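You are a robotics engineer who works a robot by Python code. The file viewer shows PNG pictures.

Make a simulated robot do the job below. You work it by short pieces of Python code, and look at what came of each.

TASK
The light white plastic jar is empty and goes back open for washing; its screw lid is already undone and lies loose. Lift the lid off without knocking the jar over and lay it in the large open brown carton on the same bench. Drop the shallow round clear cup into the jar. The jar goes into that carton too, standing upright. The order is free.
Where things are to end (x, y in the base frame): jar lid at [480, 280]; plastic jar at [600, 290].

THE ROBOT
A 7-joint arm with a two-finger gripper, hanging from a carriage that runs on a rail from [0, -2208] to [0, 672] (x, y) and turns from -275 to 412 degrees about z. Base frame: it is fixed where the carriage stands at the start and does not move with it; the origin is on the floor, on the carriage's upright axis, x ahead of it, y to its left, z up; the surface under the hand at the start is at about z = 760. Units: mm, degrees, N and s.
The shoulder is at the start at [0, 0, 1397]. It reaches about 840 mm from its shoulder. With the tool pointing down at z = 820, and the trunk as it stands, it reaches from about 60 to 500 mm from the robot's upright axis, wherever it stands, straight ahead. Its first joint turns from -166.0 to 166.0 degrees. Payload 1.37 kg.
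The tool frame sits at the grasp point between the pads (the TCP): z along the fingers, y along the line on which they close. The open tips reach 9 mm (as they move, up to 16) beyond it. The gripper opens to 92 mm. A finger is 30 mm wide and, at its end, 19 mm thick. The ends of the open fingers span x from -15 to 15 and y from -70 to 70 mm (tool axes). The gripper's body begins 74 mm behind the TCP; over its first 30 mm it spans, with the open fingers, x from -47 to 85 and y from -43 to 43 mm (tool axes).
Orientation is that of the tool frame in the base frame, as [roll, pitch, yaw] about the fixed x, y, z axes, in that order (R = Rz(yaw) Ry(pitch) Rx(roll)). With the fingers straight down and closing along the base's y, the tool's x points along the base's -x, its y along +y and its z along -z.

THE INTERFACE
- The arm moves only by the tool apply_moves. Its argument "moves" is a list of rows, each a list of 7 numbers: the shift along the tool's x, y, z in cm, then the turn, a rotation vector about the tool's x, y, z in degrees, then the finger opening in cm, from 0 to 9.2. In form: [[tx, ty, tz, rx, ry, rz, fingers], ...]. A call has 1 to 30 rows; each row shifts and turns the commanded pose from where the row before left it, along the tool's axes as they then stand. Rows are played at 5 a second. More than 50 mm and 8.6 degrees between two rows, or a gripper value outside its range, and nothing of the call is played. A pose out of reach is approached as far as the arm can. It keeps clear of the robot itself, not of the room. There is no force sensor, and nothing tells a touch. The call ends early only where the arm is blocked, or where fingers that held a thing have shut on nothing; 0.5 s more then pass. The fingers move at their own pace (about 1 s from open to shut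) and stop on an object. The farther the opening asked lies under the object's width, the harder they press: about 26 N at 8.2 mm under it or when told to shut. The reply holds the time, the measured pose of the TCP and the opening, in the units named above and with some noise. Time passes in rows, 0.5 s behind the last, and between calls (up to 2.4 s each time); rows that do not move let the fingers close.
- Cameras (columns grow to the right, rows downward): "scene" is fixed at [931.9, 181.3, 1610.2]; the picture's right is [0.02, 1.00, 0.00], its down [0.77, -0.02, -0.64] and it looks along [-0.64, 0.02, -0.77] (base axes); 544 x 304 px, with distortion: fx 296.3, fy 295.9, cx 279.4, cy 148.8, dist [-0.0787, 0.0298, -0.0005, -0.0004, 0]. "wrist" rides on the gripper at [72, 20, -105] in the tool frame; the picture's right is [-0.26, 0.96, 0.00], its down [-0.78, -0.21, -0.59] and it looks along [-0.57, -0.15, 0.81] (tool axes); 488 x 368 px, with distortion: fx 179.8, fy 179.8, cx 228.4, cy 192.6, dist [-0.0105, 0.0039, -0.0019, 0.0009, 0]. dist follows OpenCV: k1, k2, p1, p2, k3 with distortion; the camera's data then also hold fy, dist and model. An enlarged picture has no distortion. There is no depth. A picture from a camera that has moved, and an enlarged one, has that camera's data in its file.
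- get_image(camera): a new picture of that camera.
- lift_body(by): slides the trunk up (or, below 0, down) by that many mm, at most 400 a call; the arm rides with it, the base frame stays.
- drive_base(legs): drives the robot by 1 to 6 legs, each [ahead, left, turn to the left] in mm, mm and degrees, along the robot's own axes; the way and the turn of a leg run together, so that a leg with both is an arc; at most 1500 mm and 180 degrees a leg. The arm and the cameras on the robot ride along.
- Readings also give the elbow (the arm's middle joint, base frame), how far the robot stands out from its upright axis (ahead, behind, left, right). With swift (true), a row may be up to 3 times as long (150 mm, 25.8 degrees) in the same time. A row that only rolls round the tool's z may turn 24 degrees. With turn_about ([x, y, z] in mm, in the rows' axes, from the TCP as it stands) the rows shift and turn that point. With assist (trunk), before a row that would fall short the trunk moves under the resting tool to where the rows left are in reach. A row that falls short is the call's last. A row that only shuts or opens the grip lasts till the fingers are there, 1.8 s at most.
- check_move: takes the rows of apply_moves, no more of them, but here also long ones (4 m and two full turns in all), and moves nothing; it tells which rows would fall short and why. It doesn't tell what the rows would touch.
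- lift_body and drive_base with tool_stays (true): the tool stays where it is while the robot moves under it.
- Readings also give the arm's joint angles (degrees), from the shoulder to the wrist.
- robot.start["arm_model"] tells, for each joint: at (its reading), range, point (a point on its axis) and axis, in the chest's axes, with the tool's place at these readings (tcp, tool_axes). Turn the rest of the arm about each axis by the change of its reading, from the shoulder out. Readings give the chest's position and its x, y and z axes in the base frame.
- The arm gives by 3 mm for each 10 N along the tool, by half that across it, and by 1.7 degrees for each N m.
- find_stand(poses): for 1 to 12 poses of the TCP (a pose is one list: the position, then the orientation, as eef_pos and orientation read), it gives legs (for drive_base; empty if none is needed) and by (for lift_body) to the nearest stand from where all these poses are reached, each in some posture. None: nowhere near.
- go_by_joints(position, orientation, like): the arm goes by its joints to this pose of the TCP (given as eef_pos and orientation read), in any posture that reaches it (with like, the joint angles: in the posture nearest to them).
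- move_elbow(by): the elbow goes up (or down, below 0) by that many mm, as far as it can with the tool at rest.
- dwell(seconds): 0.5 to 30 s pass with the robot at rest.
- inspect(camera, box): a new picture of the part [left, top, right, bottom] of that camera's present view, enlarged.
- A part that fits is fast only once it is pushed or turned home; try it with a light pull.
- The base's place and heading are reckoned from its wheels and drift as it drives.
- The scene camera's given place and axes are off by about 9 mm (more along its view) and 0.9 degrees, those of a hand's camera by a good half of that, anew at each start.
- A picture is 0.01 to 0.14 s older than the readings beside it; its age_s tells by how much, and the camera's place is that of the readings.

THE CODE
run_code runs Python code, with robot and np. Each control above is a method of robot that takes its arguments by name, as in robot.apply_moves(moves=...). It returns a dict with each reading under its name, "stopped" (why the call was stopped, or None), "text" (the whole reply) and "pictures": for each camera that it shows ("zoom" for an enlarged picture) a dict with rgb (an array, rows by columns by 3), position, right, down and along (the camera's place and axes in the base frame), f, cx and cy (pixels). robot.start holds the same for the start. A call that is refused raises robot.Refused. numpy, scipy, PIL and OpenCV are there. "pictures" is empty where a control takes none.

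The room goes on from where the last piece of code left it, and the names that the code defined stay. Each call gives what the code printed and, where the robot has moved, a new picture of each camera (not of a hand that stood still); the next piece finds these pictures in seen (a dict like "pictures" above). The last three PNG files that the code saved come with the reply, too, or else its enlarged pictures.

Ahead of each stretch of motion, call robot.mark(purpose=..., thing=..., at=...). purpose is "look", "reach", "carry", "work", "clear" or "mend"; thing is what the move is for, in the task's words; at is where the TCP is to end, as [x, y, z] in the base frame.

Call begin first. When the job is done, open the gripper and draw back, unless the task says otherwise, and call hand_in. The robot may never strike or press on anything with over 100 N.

Request:
begin()

```text
The code runs in /workdir/runs/start0.
clock: 0.0
eef_pos: [344.5, 120.7, 1095.1]
orientation: [-180.0, 0.0, 179.9]
finger_gap: 91.9
joint angles: [-28.7, -28.5, 93.8, 49.9, 0.0, -115.2, 28.8]
elbow: [71.5, 41.1, 1225.8]
trunk travel left (down, up): [-435.0, 225.0]
robot x, y, heading: [5.2, 3.5, 0.1]
stands out: [392.0, 147.0, 222.0, 110.0]
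chest position: [-0.8, 0.0, 1396.1]
chest axes: [[1.0, 0.0, 0.0], [0.0, 1.0, 0.0], [0.0, 0.0, 1.0]]
at 0 s; pictures: scene, wrist
```

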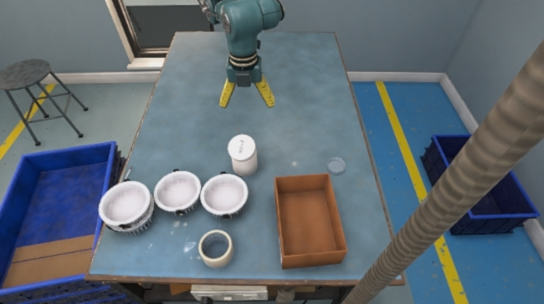

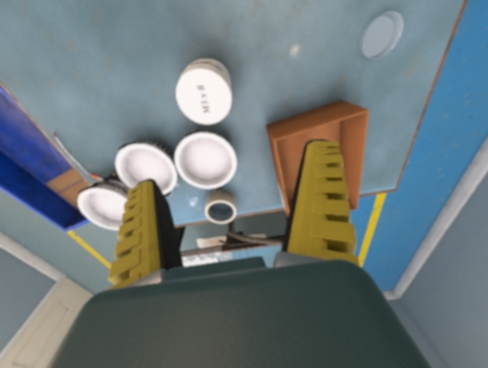

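```python
import numpy as np, cv2, json
from PIL import Image
s=robot.start
for k,v in s.items():
    if k!='pictures': print(k, v)
for c,p in s['pictures'].items():
    print(c,{k:v for k,v in p.items() if k!='rgb'})
z1=robot.inspect(camera='scene',box=[205,120,295,190])
z2=robot.inspect(camera='scene',box=[300,140,370,190])
z3=robot.inspect(camera='scene',box=[250,160,380,280])
for z in (z1,z2,z3):
    p=z['pictures']['zoom'];print({k:v for k,v in p.items() if k!='rgb'},p['rgb'].shape)
```

```text
stopped None
text clock: 0.0
eef_pos: [344.5, 120.7, 1095.1]
orientation: [-180.0, 0.0, 179.9]
finger_gap: 91.9
joint angles: [-28.7, -28.5, 93.8, 49.9, 0.0, -115.2, 28.8]
elbow: [71.5, 41.1, 1225.8]
trunk travel left (down, up): [-435.0, 225.0]
robot x, y, heading: [5.2, 3.5, 0.1]
stands out: [392.0, 147.0, 222.0, 110.0]
chest position: [-0.8, 0.0, 1396.1]
chest axes: [[1.0, 0.0, 0.0], [0.0, 1.0, 0.0], [0.0, 0.0, 1.0]]
clock 0.0
eef_pos [344.5, 120.7, 1095.1]
orientation [-180.0, 0.0, 179.9]
finger_gap 91.9
joint angles [-28.7, -28.5, 93.8, 49.9, 0.0, -115.2, 28.8]
elbow [71.5, 41.1, 1225.8]
trunk travel left (down, up) [-435.0, 225.0]
robot x, y, heading [5.2, 3.5, 0.1]
stands out [392.0, 147.0, 222.0, 110.0]
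chest position [-0.8, 0.0, 1396.1]
chest axes [[1.0, 0.0, 0.0], [0.0, 1.0, 0.0], [0.0, 0.0, 1.0]]
arm_model {'at': [-28.75, -28.53, 93.77, 49.93, 0.0, -115.17, 28.75], 'range': [[-164.0, 164.0], [-66.0, 124.0], [-26.0, 95.0], [2.0, 147.0], [-164.0, 164.0], [-115.0, 115.0], [-172.0, 172.0]], 'point': [[0.0, 0.0, 98.3], [0.0, 0.0, 0.0], [-65.3, -35.8, -136.9], [71.7, 39.3, -170.4], [158.7, 87.1, -162.5], [344.9, 120.3, -78.3], [344.9, 120.3, -148.3]], 'axis': [[0.0, 0.0, -1.0], [0.481, -0.8767, 0.0], [0.481, -0.8767, 0.0], [0.481, -0.8767, 0.0], [0.7935, 0.4353, 0.4252], [0.4809, -0.8768, 0.0001], [0.0, -0.0001, -1.0]], 'slides': [False, False, False, False, False, False, False], 'tcp': [344.9, 120.3, -301.2], 'tool_axes': [[-1.0, 0.0001, 0.0], [0.0001, 1.0, -0.0001], [0.0, -0.0001, -1.0]]}
scene {'position': array([ 931.9,  181.3, 1610.2]), 'right': array([0.0242, 0.9997, 0.    ]), 'down': array([ 0.7673, -0.0186, -0.641 ]), 'along': array([-0.6408,  0.0155, -0.7676]), 'f': 296.3, 'cx': 279.4, 'cy': 148.8, 'fy': 295.9, 'dist': array([-0.0787,  0.0298, -0.0005, -0.0004,  0.    ]), 'model': 'radial', 'age_s': 0.069}
wrist {'position': array([ 273.4,  140. , 1200.2]), 'right': array([ 0.2616,  0.9651, -0.0016]), 'down': array([ 0.7805, -0.2106,  0.5885]), 'along': array([ 0.5677, -0.1552, -0.8085]), 'f': 179.8, 'cx': 228.4, 'cy': 192.6, 'fy': 179.8, 'dist': array([-0.0105,  0.0039, -0.0019,  0.0009,  0.    ]), 'model': 'radial', 'age_s': 0.024}
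{'position': array([ 931.9,  181.3, 1610.2]), 'right': array([0.0242, 0.9997, 0.    ]), 'down': array([ 0.7673, -0.0186, -0.641 ]), 'along': array([-0.6408,  0.0155, -0.7676]), 'f': 1290.3, 'cx': 400.9, 'cy': 126.1, 'age_s': 0.069} (307, 544, 3)
{'position': array([ 931.9,  181.3, 1610.2]), 'right': array([0.0242, 0.9997, 0.    ]), 'down': array([ 0.7673, -0.0186, -0.641 ]), 'along': array([-0.6408,  0.0155, -0.7676]), 'f': 1802.4, 'cx': -69.1, 'cy': 53.7, 'age_s': 0.069} (307, 544, 3)
{'position': array([ 931.9,  181.3, 1610.2]), 'right': array([0.0242, 0.9997, 0.    ]), 'down': array([ 0.7673, -0.0186, -0.641 ]), 'along': array([-0.6408,  0.0155, -0.7676]), 'f': 737.7, 'cx': 180.7, 'cy': -27.9, 'age_s': 0.069} (307, 544, 3)
at 0 s; pictures: 002_zoom.png, 003_zoom.png, 004_zoom.png
```

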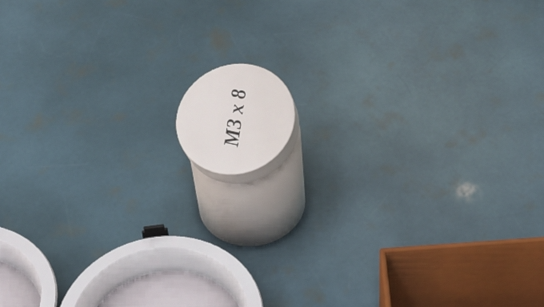

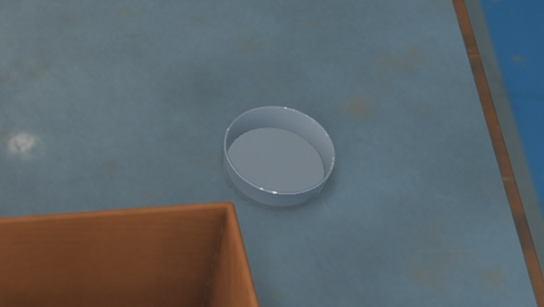

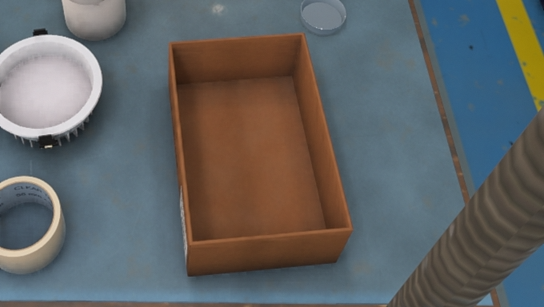

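```python
Z={'sj':z1['pictures']['zoom'],'sc':z2['pictures']['zoom'],'sb':z3['pictures']['zoom']}
Z['wj']=robot.inspect(camera='wrist',box=[155,50,255,130])['pictures']['zoom']
Z['wc']=robot.inspect(camera='wrist',box=[340,0,425,65])['pictures']['zoom']
Z['wb']=robot.inspect(camera='wrist',box=[240,90,410,220])['pictures']['zoom']
for k in ('wj','wc','wb'):
    p=Z[k];print({k:v for k,v in p.items() if k!='rgb'},p['rgb'].shape)
```

```text
{'position': array([ 273.4,  140. , 1200.2]), 'right': array([ 0.2616,  0.9651, -0.0016]), 'down': array([ 0.7805, -0.2106,  0.5885]), 'along': array([ 0.5677, -0.1552, -0.8085]), 'f': 834.3, 'cx': 353.5, 'cy': 662.7, 'age_s': 0.024} (372, 488, 3)
{'position': array([ 273.4,  140. , 1200.2]), 'right': array([ 0.2616,  0.9651, -0.0016]), 'down': array([ 0.7805, -0.2106,  0.5885]), 'along': array([ 0.5677, -0.1552, -0.8085]), 'f': 1028.7, 'cx': -638.1, 'cy': 1100.9, 'age_s': 0.024} (372, 488, 3)
{'position': array([ 273.4,  140. , 1200.2]), 'right': array([ 0.2616,  0.9651, -0.0016]), 'down': array([ 0.7805, -0.2106,  0.5885]), 'along': array([ 0.5677, -0.1552, -0.8085]), 'f': 513.0, 'cx': -32.9, 'cy': 292.6, 'age_s': 0.024} (372, 488, 3)
at 0 s; pictures: 005_zoom.png, 006_zoom.png, 007_zoom.png
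```

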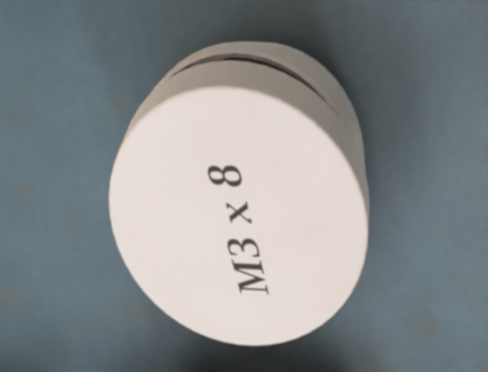

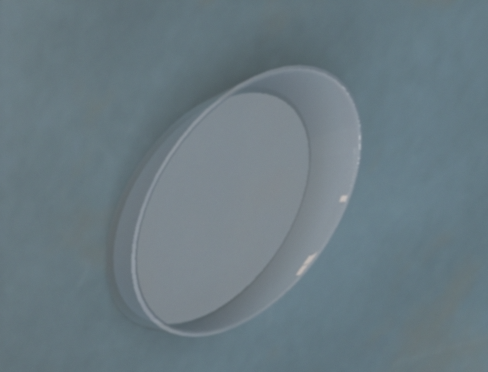

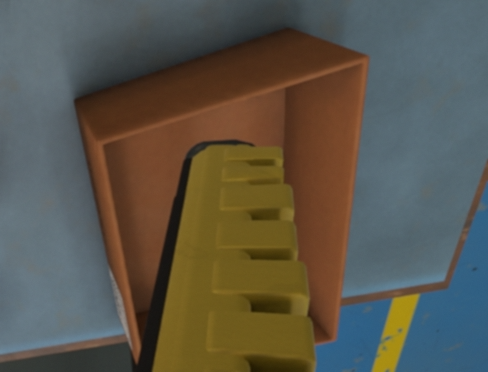

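```python
from scipy.spatial.transform import Rotation as Rot
from scipy.optimize import least_squares
def ray(p,u,v):
    if 'dist' in p:
        K=np.array([[p['f'],0,p['cx']],[0,p['fy'],p['cy']],[0,0,1]])
        x,y=cv2.undistortPoints(np.array([[[u,v]]],float),K,np.array(p['dist'],float))[0,0]
    else:
        x,y=(u-p['cx'])/p['f'],(v-p['cy'])/p['f']
    d=np.array(p['along'])+x*np.array(p['right'])+y*np.array(p['down'])
    return np.array(p['position'],float),d/np.linalg.norm(d)
def onz(p,u,v,z):
    o,d=ray(p,u,v);return o+d*(z-o[2])/d[2]
def proj(p,X):
    X=np.atleast_2d(X)-np.array(p['position'])
    c=np.stack([X@p['right'],X@p['down'],X@p['along']],1)
    if 'dist' in p:
        K=np.array([[p['f'],0,p['cx']],[0,p['fy'],p['cy']],[0,0,1]])
        return cv2.projectPoints(c,np.zeros(3),np.zeros(3),K,np.array(p['dist'],float))[0][:,0]
    return np.stack([p['cx']+p['f']*c[:,0]/c[:,2],p['cy']+p['f']*c[:,1]/c[:,2]],1)
def tri(obs):
    A=np.zeros((3,3));b=np.zeros(3);R=[]
    for p,u,v in obs:
        o,d=ray(p,u,v);M=np.eye(3)-np.outer(d,d);A+=M;b+=M@o;R.append((o,M))
    X=np.linalg.solve(A,b)
    return X.round(1),[round(float(np.linalg.norm(M@(X-o))),1) for o,M in R]
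np.set_printoptions(suppress=True,precision=2,linewidth=150)
print('lid x',tri([(Z['sj'],238,110),(Z['wj'],238,212)]))
print('lid 8',tri([(Z['sj'],239,93),(Z['wj'],224,175)]))
print('cup rim',tri([(Z['sc'],279,149),(Z['wc'],246,202)]))
print('cup bot',tri([(Z['sc'],275,165),(Z['wc'],215,205)]))
print('box corner near left top',tri([(Z['sb'],169,43),(Z['wb'],99,141)]))
print('box corner near right top',tri([(Z['sb'],304,33),(Z['wb'],368,57)]))
print('box corner far right top',tri([(Z['sb'],352,229),(Z['wb'],336,341)]))
S=s['pictures']['scene'];W=s['pictures']['wrist']
print('spot',tri([(Z['sj'],465,190),(W,294.5,50.5)]))
print('table corner',tri([(S,405,286),(W,397,189)]))
for uv in [(169,43),(304,33),(352,229),(188,243)]:
    print(onz(Z['sb'],*uv,840),onz(Z['sb'],*uv,830))
for uv in [(188,276),(337,263)]:
    print(onz(Z['sb'],*uv,760))
for uv in [(75,100),(289,28)]:
    print(onz(Z['wb'],*uv,760))
```

```text
lid x (array([304.7,  82.6, 879.8]), [7.5, 7.5])
lid 8 (array([292.7,  83. , 885.4]), [7.2, 7.2])
cup rim (array([310.8, 402.8, 781.8]), [7.6, 7.6])
cup bot (array([310.5, 403.2, 766.1]), [8.0, 8.0])
box corner near left top (array([415.2, 186.7, 857.4]), [7.4, 7.4])
box corner near right top (array([404.5, 352.2, 860.7]), [5.9, 5.9])
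box corner far right top (array([650.1, 369.9, 857.3]), [5.4, 5.4])
spot (array([291.4, 257.1, 763.9]), [8.2, 8.2])
table corner (array([715.2, 547.4, 745.9]), [9.4, 9.4])
[404.84 179.31 840.  ] [398.   179.28 830.  ]
[393.65 351.25 840.  ] [386.66 353.46 830.  ]
[645.86 368.76 840.  ] [642.15 371.2  830.  ]
[656.38 195.55 840.  ] [652.81 195.74 830.  ]
[664.51 195.91 760.  ]
[654.35 364.59 760.  ]
[414.33 194.23 760.  ]
[403.63 361.08 760.  ]
at 0 s; pictures: none, as the robot has not moved
```

```python
Z['sg']=robot.inspect(camera='scene',box=[200,62,295,115])['pictures']['zoom']
Z['wl']=robot.inspect(camera='wrist',box=[80,165,220,295])['pictures']['zoom']
Z['wr']=robot.inspect(camera='wrist',box=[250,130,400,275])['pictures']['zoom']
for k in ('sg','wl','wr'):
    p=Z[k];print({k:v for k,v in p.items() if k in('f','cx','cy')},p['rgb'].shape)
def save(p,name,sc=2):
    im=p['rgb'] if isinstance(p,dict) else p
    Image.fromarray(cv2.resize(np.ascontiguousarray(im),None,fx=sc,fy=sc,interpolation=cv2.INTER_CUBIC)).save(name)
save(Z['sg'],'a.png');save(Z['wl'],'b.png');save(Z['wr'],'c.png')
```

```text
{'f': 1679.6, 'cx': 454.9, 'cy': 498.8} (307, 544, 3)
{'f': 509.4, 'cx': 468.5, 'cy': 78.1} (372, 488, 3)
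{'f': 458.8, 'cx': -3.9, 'cy': 159.6} (372, 488, 3)
at 0 s; pictures: a.png, b.png, c.png
```

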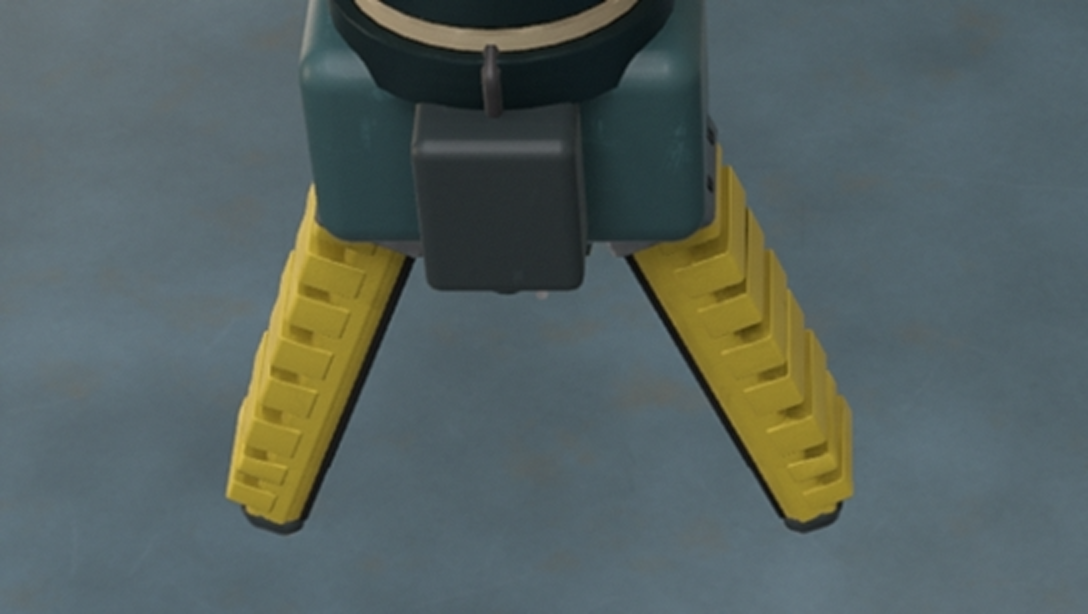

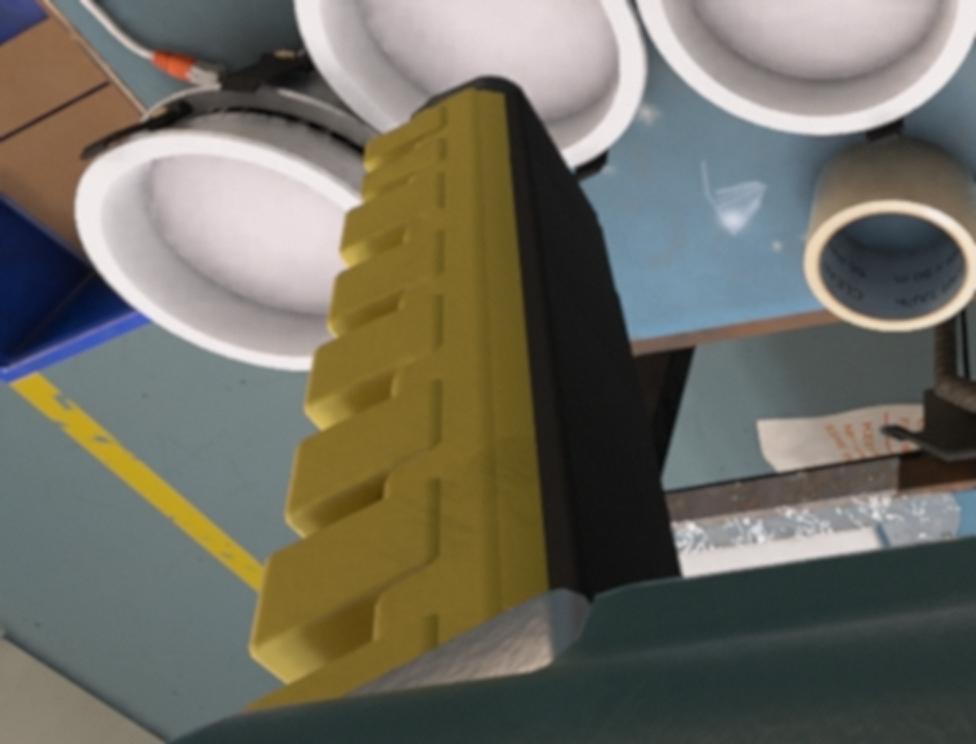

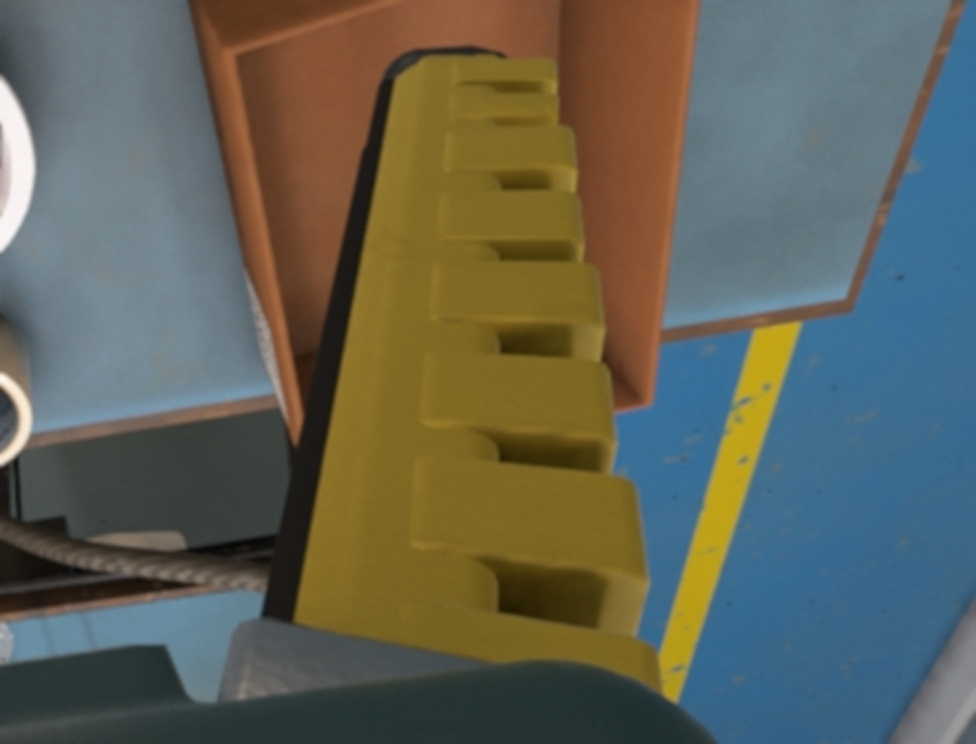

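```python
def onplane(p,u,v,P0,n):
    o,d=ray(p,u,v);n=np.array(n,float);return o+d*((np.array(P0)-o)@n)/(d@n)
T0=np.array(s['eef_pos'])
for nm,uv,dx in [('Lbase',(413,258),15),('Ltip',(303,520),10),('Rbase',(627,258),15),('Rtip',(785,518),10),('Lout',(227,496),10),('Rout',(853,494),10),('Lend',(285,533),8),('Rend',(803,532),8)]:
    print(nm,onplane(Z['sg'],uv[0]/2,uv[1]/2,T0+[dx,0,0],[1,0,0])-T0)
for nm,k,uv,dx in [('Lbase','wl',(582,592),15),('Ltip','wl',(520,92),10),('Lout','wl',(366,145),10),('Lend','wl',(495,76),8),('Rbase','wr',(263,618),15),('Rtip','wr',(383,78),10),('Rout','wr',(556,60),10),('Rend','wr',(420,48),8)]:
    print(nm,onplane(Z[k],uv[0]/2,uv[1]/2,T0-[dx,0,0],[1,0,0])-T0)
Z['sj2']=robot.inspect(camera='scene',box=[220,130,266,180])['pictures']['zoom']
Z['wj2']=robot.inspect(camera='wrist',box=[170,54,240,128])['pictures']['zoom']
save(Z['sj2'],'a.png',3);save(Z['wj2'],'b.png',3)
for k in ('sj2','wj2'):
    p=Z[k];print({k:v for k,v in p.items() if k in('f','cx','cy')},p['rgb'].shape)
```

```text
Lbase [ 15.   -29.66  74.2 ]
Ltip [ 10.   -63.75  -2.74]
Rbase [15.   15.07 73.36]
Rtip [10.   46.01 -4.53]
Lout [ 10.   -79.84   4.84]
Rout [10.   61.66  2.4 ]
Lend [  8.   -68.84  -8.41]
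Rend [  8.    49.98 -10.72]
Lbase [-15.   -20.96  66.6 ]
Ltip [-10.   -60.44 -20.37]
Lout [-10.   -83.46 -15.48]
Lend [ -8.   -70.24 -32.12]
Rbase [-15.    23.11  66.58]
Rtip [-10.    59.42 -19.16]
Rout [-10.    79.11 -12.26]
Rend [ -8.    68.38 -30.07]
{'f': 1808.6, 'cx': 494.6, 'cy': 115.3} (307, 544, 3)
{'f': 902.1, 'cx': 362.2, 'cy': 696.3} (372, 488, 3)
at 0 s; pictures: a.png, b.png
```

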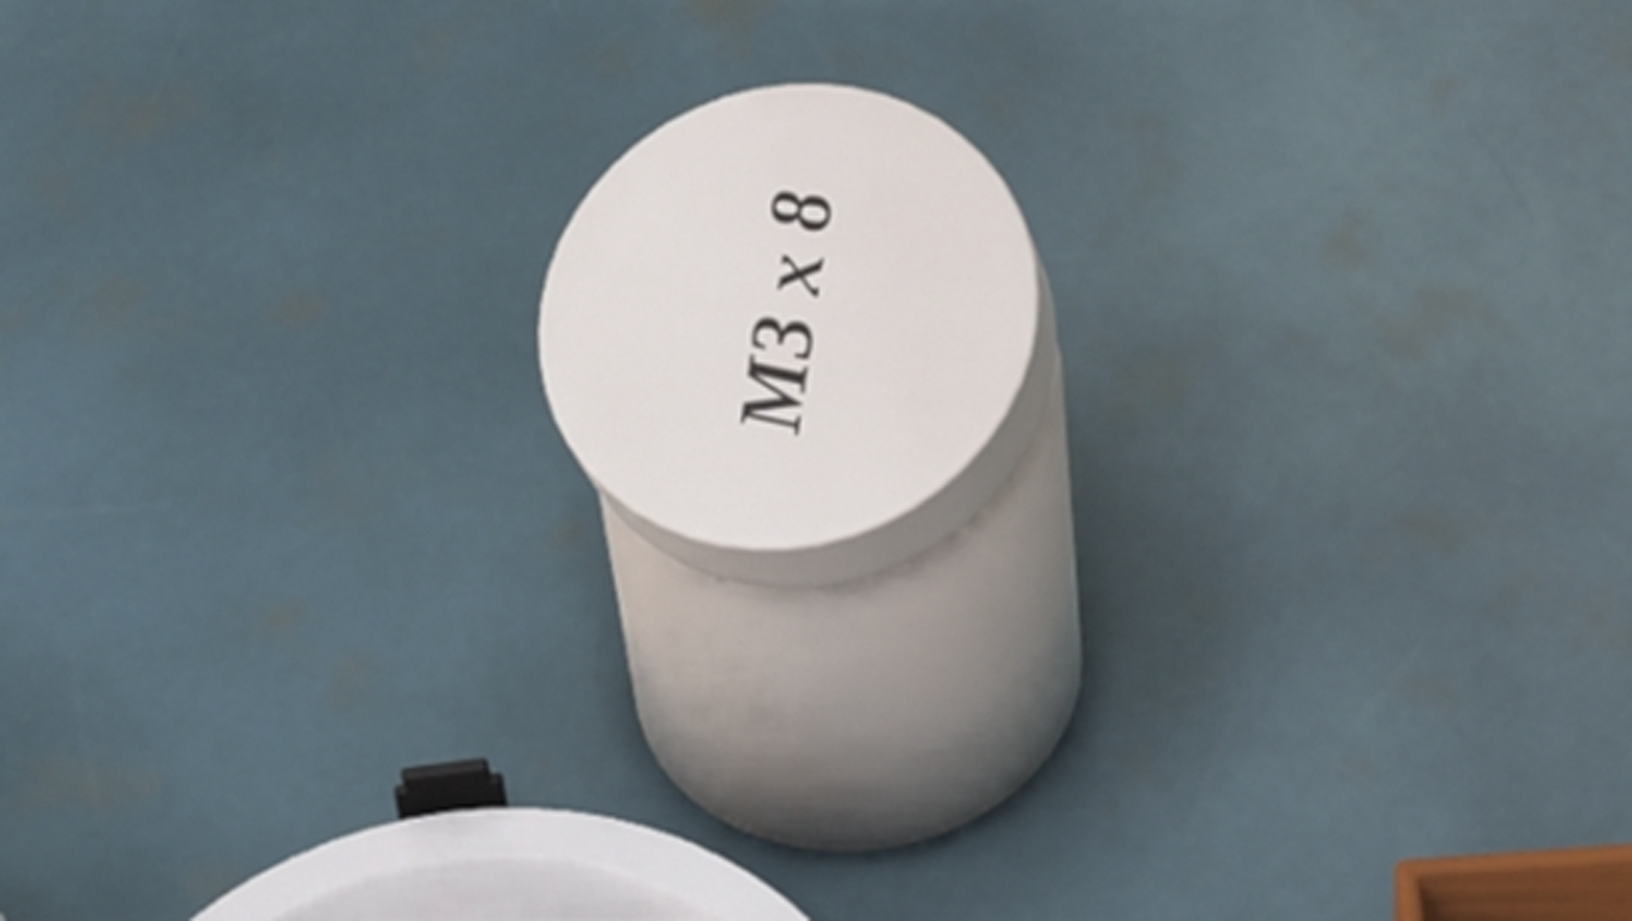

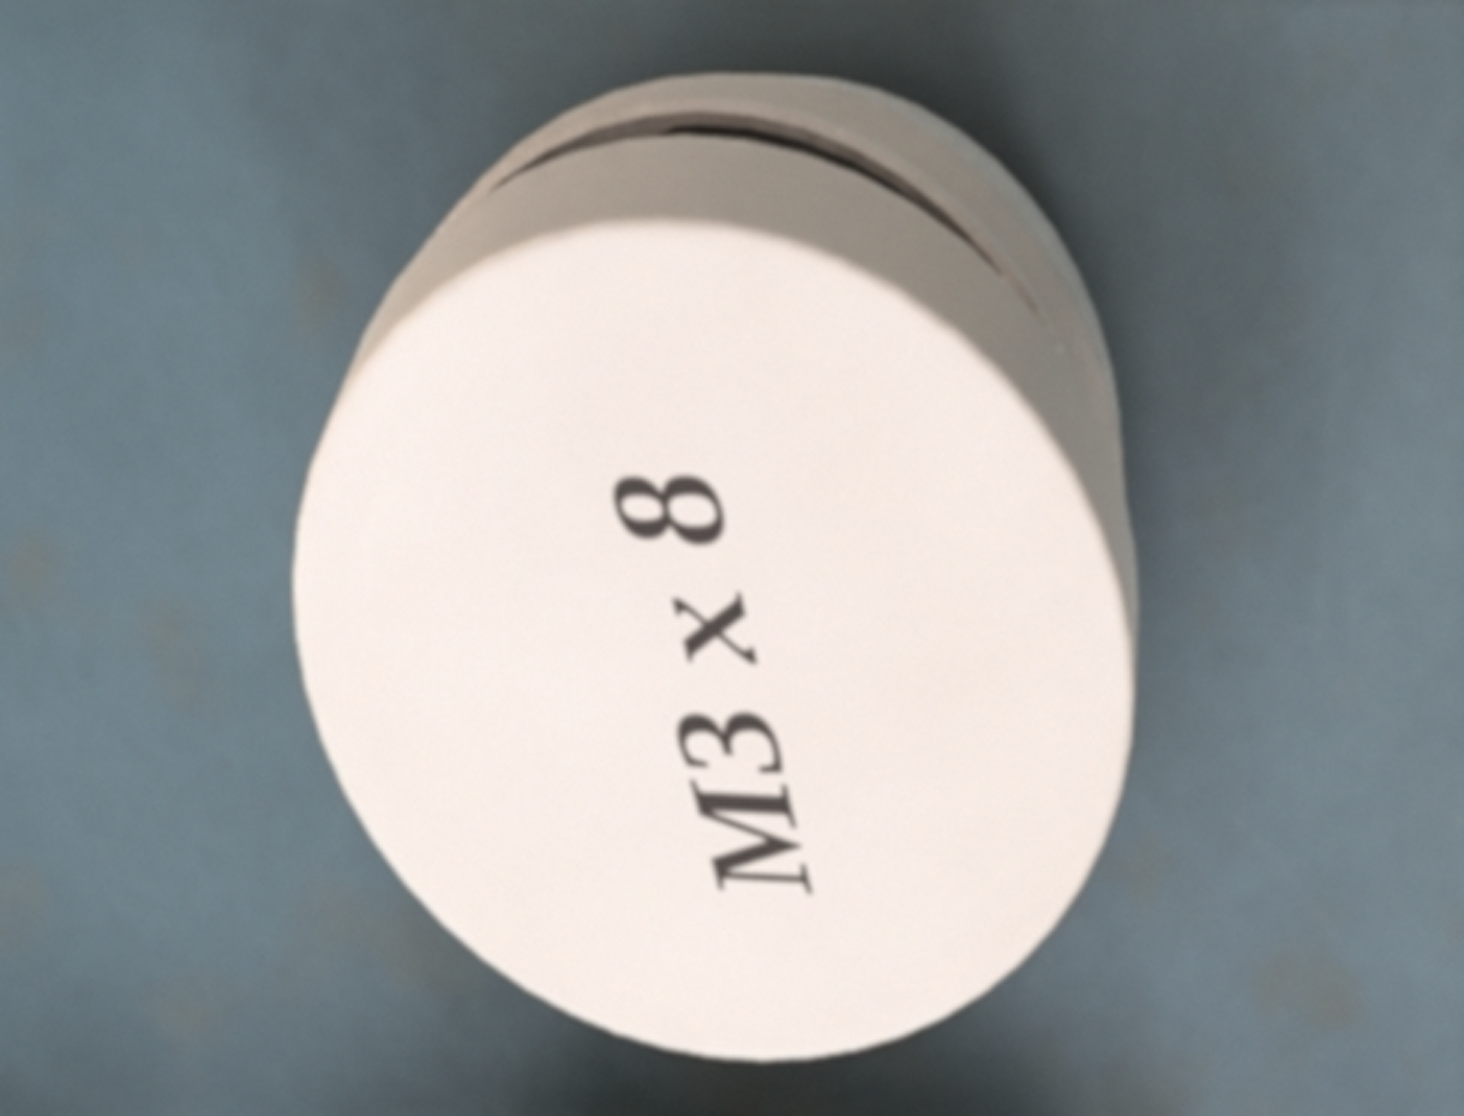

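```python
def corr(p,dp,dr):
    q=dict(p);R=Rot.from_rotvec(np.radians(dr)).as_matrix()
    q['position']=np.array(p['position'])+dp
    for k in('right','down','along'): q[k]=R@np.array(p[k])
    return q
def px(pts,sc): return (np.array(pts,float)+0.5)/sc-0.5
lid_s=px([(810,83),(700,104),(615,170),(560,250),(538,335),(555,420),(600,485),(680,535),(770,550),(870,533),(960,475),(1020,385),(1038,290),(1015,195),(960,130),(890,93)],3)
lid_w=px([(660,219),(540,238),(430,300),(350,390),(305,490),(293,585),(310,710),(370,840),(480,960),(620,1038),(765,1063),(900,1038),(1030,955),(1110,830),(1134,700),(1115,560),(1050,425),(950,320),(810,243)],3)
def fitc(p,pts,z):
    P=np.array([onz(p,u,v,z) for u,v in pts])[:,:2]
    r=least_squares(lambda a:np.linalg.norm(P-a[:2],axis=1)-a[2],[*P.mean(0),40])
    return r.x, np.abs(r.fun).max().round(2)
for z in (870,880,890,900): print(z,fitc(Z['sj2'],lid_s,z),fitc(Z['wj2'],lid_w,z))
bot_s=px([(638,705),(660,760),(720,818),(790,845),(860,851),(940,836),(1020,790),(1065,735),(1081,680)],3)
print('jar bottom',fitc(Z['sj2'],bot_s,762))
# reach
am=s['arm_model']
def fk(q):
    pts=[np.array(x,float) for x in am['point']]+[np.array(am['tcp'],float)];ax=[np.array(a,float) for a in am['axis']];Rt=np.array(am['tool_axes']).T
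    for i in range(7):
        R=Rot.from_rotvec(ax[i]/np.linalg.norm(ax[i])*np.radians(q[i]-am['at'][i])).as_matrix()
        for j in range(i+1,8): pts[j]=pts[i]+R@(pts[j]-pts[i])
        for j in range(i+1,7): ax[j]=R@ax[j]
        Rt=R@Rt
    return np.array(pts),Rt
P0,_=fk([0,0,0,0,0,0,0]);print(P0)
a2,a3,a4=np.meshgrid(np.arange(-66,124,1.),np.arange(-26,95,1.),np.arange(2,147,1.),indexing='ij')
def rv(v,a):
    a=np.radians(a);return v[0]*np.cos(a)-v[2]*np.sin(a),v[0]*np.sin(a)+v[2]*np.cos(a)
x1,y1=rv(P0[2]-P0[1],a2);x2,y2=rv(P0[3]-P0[2],a2+a3);x3,y3=rv(P0[5]-P0[3],a2+a3+a4)
rr=x1+x2+x3;zz=y1+y2+y3-223;ok=(a2+a3+a4)<=115
for r in (317,350,400,450,512,555,590,600,606,612):
    m=ok&(abs(rr-r)<1.5);print(r,'TCP below shoulder from',-zz[m].max().round(),'to',-zz[m].min().round())
```

```text
870 (array([302.  ,  72.69,  49.85]), np.float64(5.93)) (array([310.08,  87.51,  43.43]), np.float64(2.57))
880 (array([310.51,  74.16,  49.18]), np.float64(5.85)) (array([308.97,  89.1 ,  42.12]), np.float64(2.49))
890 (array([319.02,  75.62,  48.5 ]), np.float64(5.77)) (array([307.86,  90.69,  40.8 ]), np.float64(2.41))
900 (array([327.53,  77.09,  47.83]), np.float64(5.69)) (array([306.75,  92.28,  39.49]), np.float64(2.34))
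jar bottom (array([301.96,  75.58,  43.16]), np.float64(0.37))
[[   0.      0.     98.3 ]
 [   0.      0.      0.  ]
 [  -0.04    0.02 -155.84]
 [  34.97   -0.03 -311.75]
 [  -0.1     0.03 -404.95]
 [  -0.11  -60.43 -602.95]
 [  -0.11  -60.43 -672.95]
 [  -0.12  -60.42 -825.85]]
317 TCP below shoulder from 317.0 to 744.0
350 TCP below shoulder from 306.0 to 722.0
400 TCP below shoulder from 276.0 to 683.0
450 TCP below shoulder from 208.0 to 635.0
512 TCP below shoulder from 154.0 to 555.0
555 TCP below shoulder from -23.0 to 476.0
590 TCP below shoulder from 68.0 to 379.0
600 TCP below shoulder from 112.0 to 335.0
606 TCP below shoulder from 151.0 to 295.0
Traceback (most recent call last):
  File "code6", line 34, in <module>
    m=ok&(abs(rr-r)<1.5);print(r,'TCP below shoulder from',-zz[m].max().round(),'to',-zz[m].min().round())
                                                            ~~~~~~~~~^^
ValueError: zero-size array to reduction operation maximum which has no identity
at 0 s; pictures: none, as the robot has not moved
```

```python
def circ_res(p,pts,c,n,r):
    n=np.array(n)/np.linalg.norm(n)
    return np.array([np.linalg.norm(onplane(p,u,v,c,n)-c)-r for u,v in pts])
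for nm,p,pts in (('s',Z['sj2'],lid_s),('w',Z['wj2'],lid_w)):
    for z in (875,885,895):
        r=least_squares(lambda a:circ_res(p,pts,np.array([a[0],a[1],z]),[a[2],a[3],1],a[4]),[308,85,0,0,43])
        print(nm,z,r.x,np.abs(r.fun).max().round(2),'tilt',np.degrees(np.arctan(np.hypot(*r.x[2:4]))).round(1),'az',np.degrees(np.arctan2(r.x[3],r.x[2])).round(1))
Z['wj3']=robot.inspect(camera='wrist',box=[175,50,235,90])['pictures']['zoom']
def enh(im,lo=1,hi=99):
    g=im.astype(float);a,b=np.percentile(g,[lo,hi]);return np.clip((g-a)/(b-a)*255,0,255).astype(np.uint8)
save(enh(Z['wj3']['rgb']),'a.png',3)
g=cv2.cvtColor(Z['sj2']['rgb'],cv2.COLOR_RGB2GRAY)[:,150:400]
save(cv2.createCLAHE(4,(4,4)).apply(g),'b.png',4)
```

```text
s 875 [307.27  72.9    0.32  -0.12  45.08] 0.59 tilt 18.7 az -21.5
s 885 [315.76  74.38   0.32  -0.12  44.47] 0.58 tilt 18.7 az -21.5
s 895 [324.26  75.85   0.32  -0.12  43.86] 0.58 tilt 18.7 az -21.5
w 875 [311.22  88.05   0.32  -0.1   44.87] 0.13 tilt 18.5 az -16.9
w 885 [310.05  89.65   0.32  -0.1   43.49] 0.13 tilt 18.5 az -16.9
w 895 [308.89  91.24   0.32  -0.1   42.11] 0.13 tilt 18.5 az -16.9
at 0 s; pictures: a.png, b.png
```

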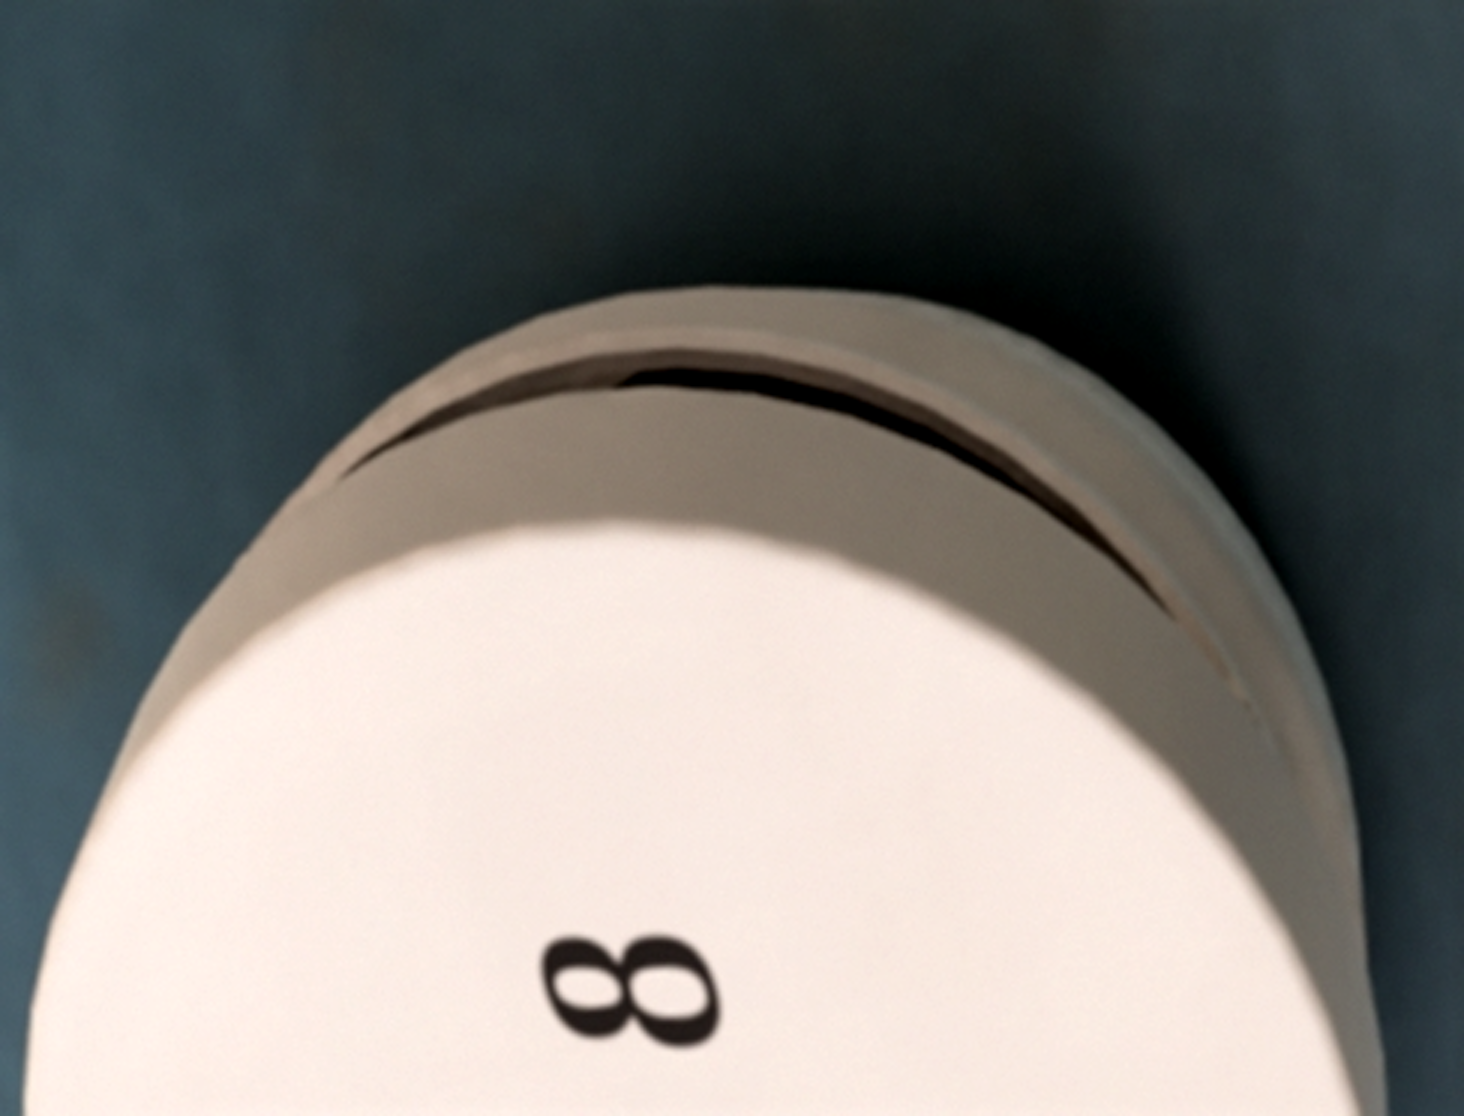

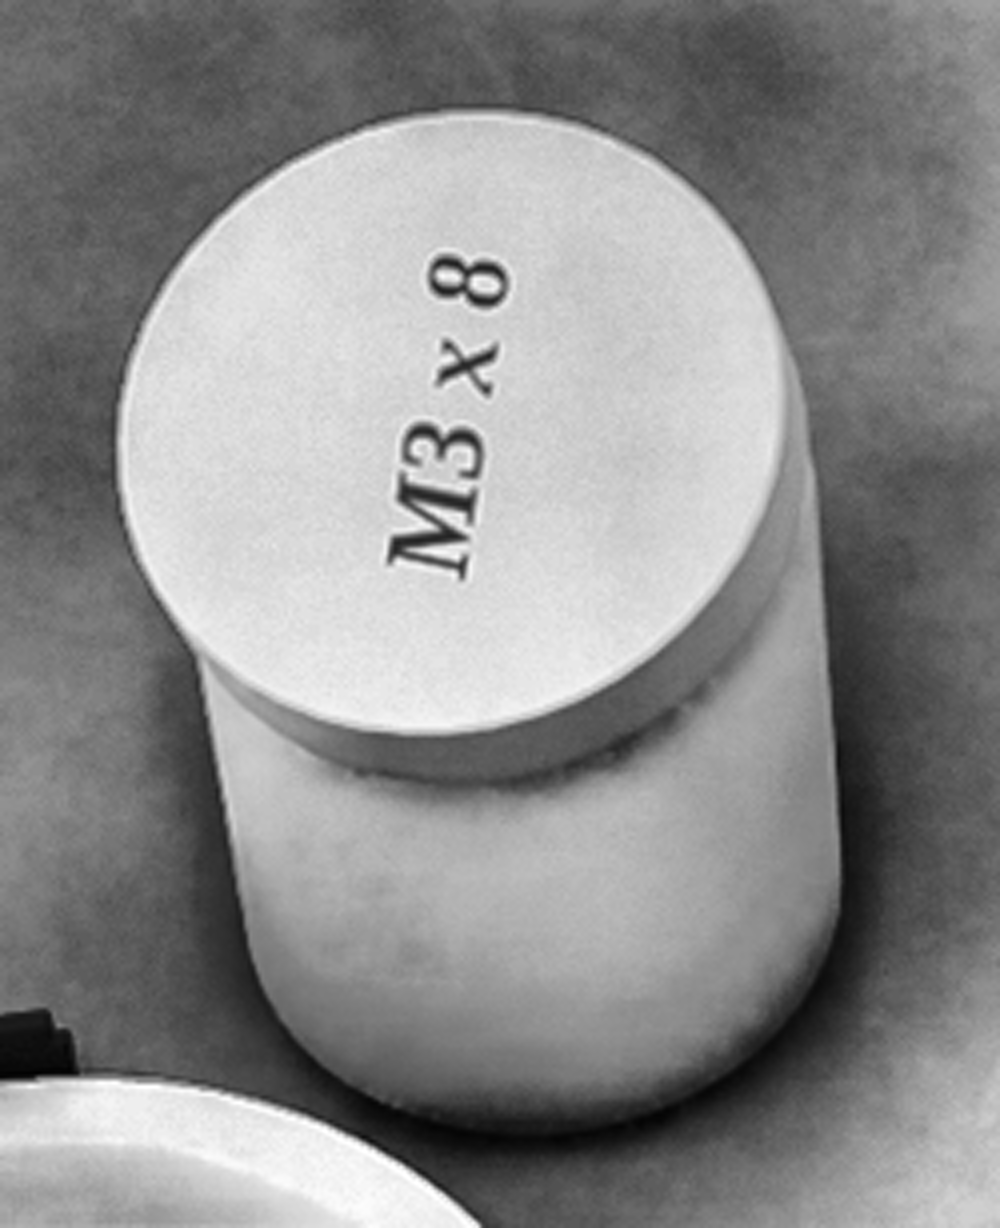

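```python
import time
def tiles(cam,nx,ny,box):
    l,t,r,b=box;out=[]
    for j in range(ny):
        for i in range(nx):
            bx=[int(l+(r-l)*i/nx),int(t+(b-t)*j/ny),int(l+(r-l)*(i+1)/nx),int(t+(b-t)*(j+1)/ny)]
            out.append(robot.inspect(camera=cam,box=bx)['pictures']['zoom'])
    return out
t0=time.time()
V={}
V['s0']=tiles('scene',3,3,[90,90,410,295])
V['w0']=tiles('wrist',3,2,[0,0,487,245])
print(time.time()-t0)
def Rof(o): return Rot.from_euler('xyz',o,degrees=True).as_matrix()
def toolR(yaw,n=(0,0,1)):
    z=-np.array(n,float)/np.linalg.norm(n);x=np.array([np.cos(np.radians(yaw)),np.sin(np.radians(yaw)),0]);y=np.cross(z,x);y/=np.linalg.norm(y);return np.stack([np.cross(y,z),y,z],1)
def rows_from(p0,R0,poses):
    rows=[]
    for p,R,g in poses:
        rows.append([*(R0.T@(np.array(p)-p0)/10),*np.degrees(Rot.from_matrix(R0.T@R).as_rotvec()),g/10]);p0,R0=np.array(p,float),R
    return [[round(float(x),4) for x in r] for r in rows]
def ease(n,a=0.25):
    v=np.minimum(1,np.minimum((np.arange(n)+0.7)/(a*n),(n-np.arange(n)-0.3)/(a*n)));return np.cumsum(v)/v.sum()
nl=np.array([0.32,-0.103,1]);nl/=np.linalg.norm(nl);cl=np.array([311,88.5,878.])
def approach(p0):
    p1=cl+48*nl;out=[]
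    for u in ease(23,0.12):
        out.append((p0+(p1-p0)*u,toolR(180+162*u,np.array([0,0,1])*(1-u)+nl*u),92))
    return out
R0=Rof(s['orientation'])
rows=rows_from(T0,R0,approach(T0))
print(np.linalg.norm(np.array(rows)[:,3:6],axis=1).max())
print(robot.check_move(moves=rows)['text'])
def eul(R): return [float(x) for x in Rot.from_matrix(R).as_euler('xyz',degrees=True)]
print(robot.find_stand(poses=[[*map(float,cl),*eul(toolR(-18,nl))],[480,280,775,*eul(toolR(4))],[310,408,775,*eul(toolR(4))],[305,90,905,*eul(toolR(-10))]])['text'])
def ortho(ps,z=760,box=(150,-150,730,560),res=1.0,f=None):
    xs=np.arange(box[0],box[2],res);ys=np.arange(box[1],box[3],res)
    X,Y=np.meshgrid(xs,ys,indexing='ij');P=np.stack([X,Y,np.full_like(X,z)],-1).reshape(-1,3)
    out=np.zeros((*X.shape,3),np.uint8)
    for p in ps:
        if f: p=f(p)
        uv=proj(p,P).reshape(*X.shape,2).astype(np.float32);h,w=p['rgb'].shape[:2]
        m=(uv[...,0]>1)&(uv[...,0]<w-2)&(uv[...,1]>1)&(uv[...,1]<h-2)&(((P-p['position'])@p['along'])>0).reshape(X.shape)
        im=cv2.remap(np.ascontiguousarray(p['rgb']),uv[...,0],uv[...,1],cv2.INTER_LINEAR);out[m]=im[m]
    return out
save(np.hstack([ortho(V['s0']),ortho(V['w0'])]),'a.png',1)
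```

```text
6.204349994659424
8.059440414197502
every row is in reach
legs: [[0.0, 150.2, 0.0]]
by: -100.0
at 0 s; pictures: scene, wrist, a.png
```

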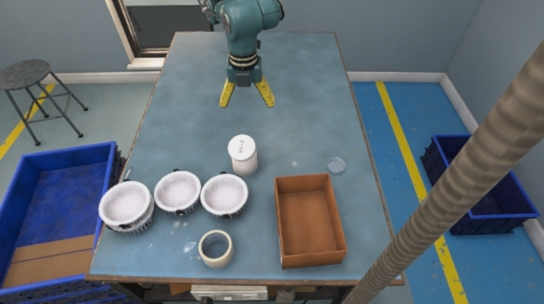

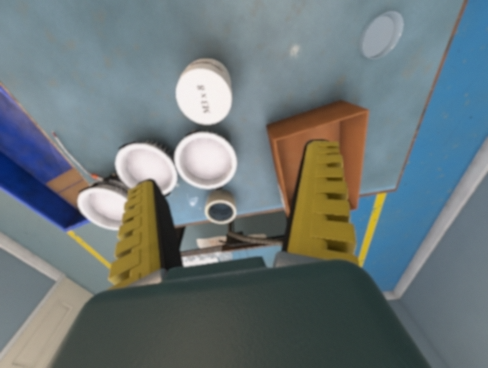

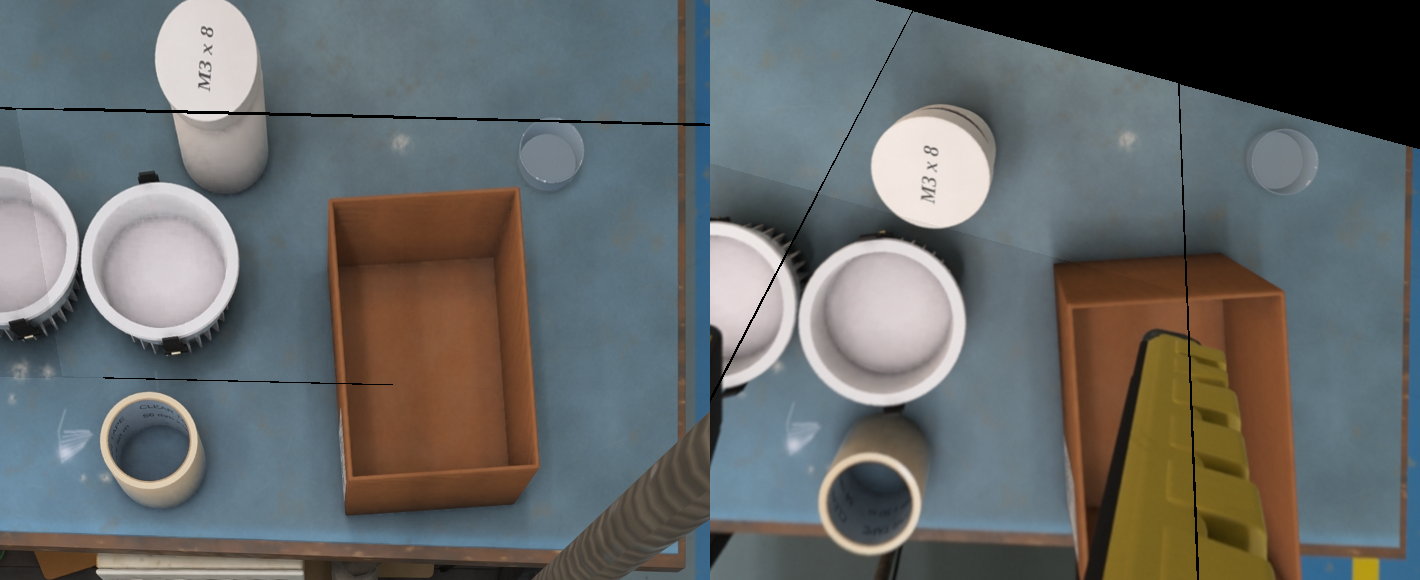

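```python
def tiltn(deg,az): return np.array([np.sin(np.radians(deg))*np.cos(np.radians(az)),np.sin(np.radians(deg))*np.sin(np.radians(az)),np.cos(np.radians(deg))])
for nm,ps in [('lidplace',[[480,280,775,*eul(toolR(4))]]),('cup',[[310,408,775,*eul(toolR(4))]]),('jar',[[600,290,866,*eul(toolR(-10))]]),('jar hi+lo',[[600,290,866,*eul(toolR(-10))],[600,290,985,*eul(toolR(-10))]]),('jar pinch',[[561,288,856,*eul(toolR(-86))],[561,288,975,*eul(toolR(-86))]]),('jar tilt',[[600,290,866,*eul(toolR(-10,tiltn(10,180)))],[600,290,985,*eul(toolR(-10,tiltn(10,180)))]])]:
    print(nm,robot.find_stand(poses=ps)['text'].replace('\n',' '))
ap=approach(T0)
ps=[ap[7],ap[15],ap[-1],(cl,toolR(-18,nl),92),(np.array([320,90,920]),toolR(-18),92),(np.array([480,280,920]),toolR(4),92),(np.array([480,280,775]),toolR(4),92)]
print(robot.check_move(moves=rows_from(T0,R0,ps))['text'])
```

```text
lidplace legs: [[0.0, 150.2, 0.0]] by: -400.0
cup legs: [[0.0, 75.2, 0.0]] by: -200.0
jar legs: None by: None
jar hi+lo legs: None by: None
jar pinch legs: [[0.0, 225.2, 0.0]] by: -200.0
jar tilt legs: [[0.0, 225.2, 0.0]] by: -200.0
would fall short: row 7 (row 7: the arm is stretched; short by 138.0 mm and 0.0 degrees; the last pose is in reach with the trunk moved by -250.0 mm; with assist the robot looks for a place from which the rows are in reach)
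at 0 s; pictures: scene, wrist
```

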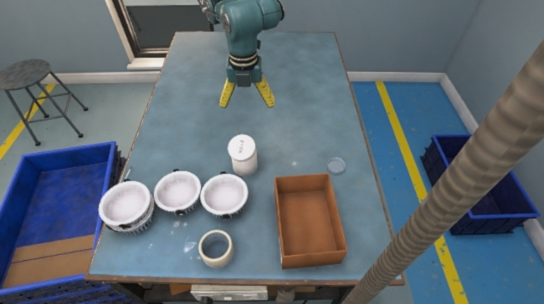

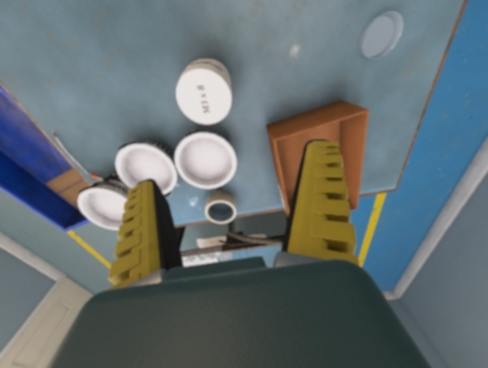

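```python
def st(r):
    global cur
    cur=r
    print('stopped',r['stopped'],'| pos',r['eef_pos'],'ori',r['orientation'],'gap',r['finger_gap'],'q',r['joint angles'],'chest',r['chest position'],'elbow',r['elbow'],'t',r['clock'])
    return np.array(r['eef_pos']),Rof(r['orientation'])
robot.mark(purpose='reach',thing='jar lid',at=[311,88,877])
p,R=st(robot.lift_body(by=-90))
V['w1']=tiles('wrist',3,2,[0,0,487,245]);POSE={'w0':(T0,R0),'w1':(p,R)}
p,R=st(robot.apply_moves(moves=rows_from(p,R,approach(p))))
V['w2']=tiles('wrist',3,2,[0,0,487,245]);POSE['w2']=(p,R)
```

```text
stopped None | pos [345.3, 120.4, 1006.0] ori [-180.0, 0.0, 179.9] gap 91.9 q [-28.7, -28.4, 93.2, 50.4, 0.0, -115.1, 28.7] chest [0.0, -1.0, 1307.9] elbow [71.1, 39.4, 1137.5] t 1.7
stopped None | pos [325.1, 83.9, 921.2] ori [-179.9, 18.6, -17.7] gap 91.9 q [-17.5, -20.8, 83.5, 38.8, 11.9, -116.2, -140.9] chest [0.0, -1.0, 1307.9] elbow [97.1, 29.7, 1122.7] t 6.8
at 7 s; pictures: scene, wrist, 051_zoom.png, 052_zoom.png, 053_zoom.png
```

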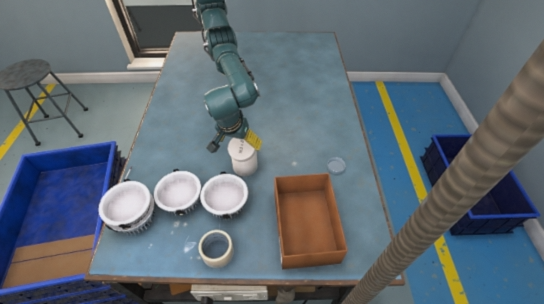

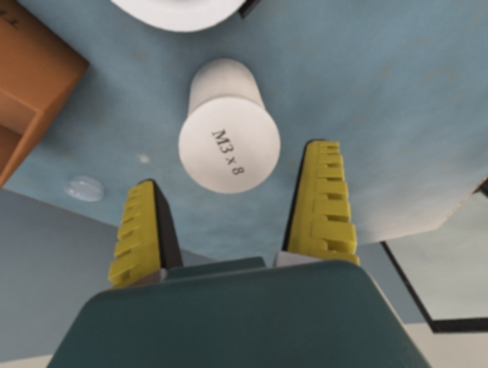

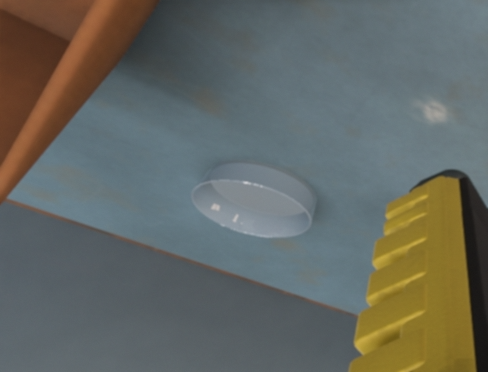

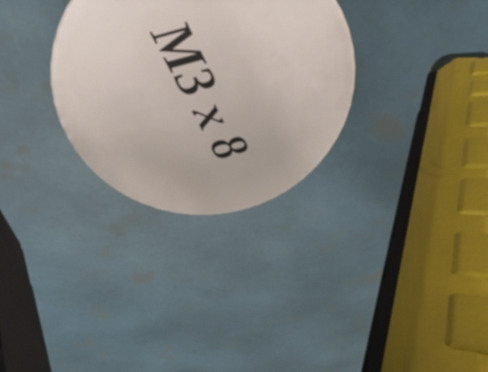

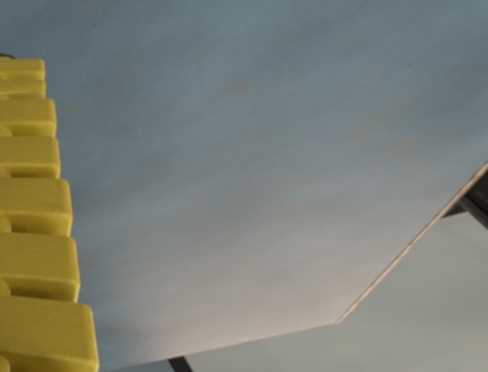

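```python
Z['w2j']=robot.inspect(camera='wrist',box=[165,50,295,200])['pictures']['zoom']
save(Z['w2j'],'b.png',3)
BOX=(100,-250,730,560)
O={k:ortho(V[k],box=BOX) for k in V}
def feat(im):
    f=im.astype(np.float32);m=(im.sum(2)>0).astype(np.float32)
    c=np.log((f[...,0]+5)/(f[...,2]+5))*m
    G=lambda x,s:cv2.GaussianBlur(x,(0,0),s)
    return G(c,1.5)/(G(m,1.5)+1e-6)-G(c,8)/(G(m,8)+1e-6)
save(np.vstack([np.hstack([np.clip(128+feat(O[k])*1500,0,255).astype(np.uint8) for k in ks]) for ks in (('s0','w0'),('w1','w2'))]),'a.png',1)
```

```text
at 7 s; pictures: b.png, a.png
```

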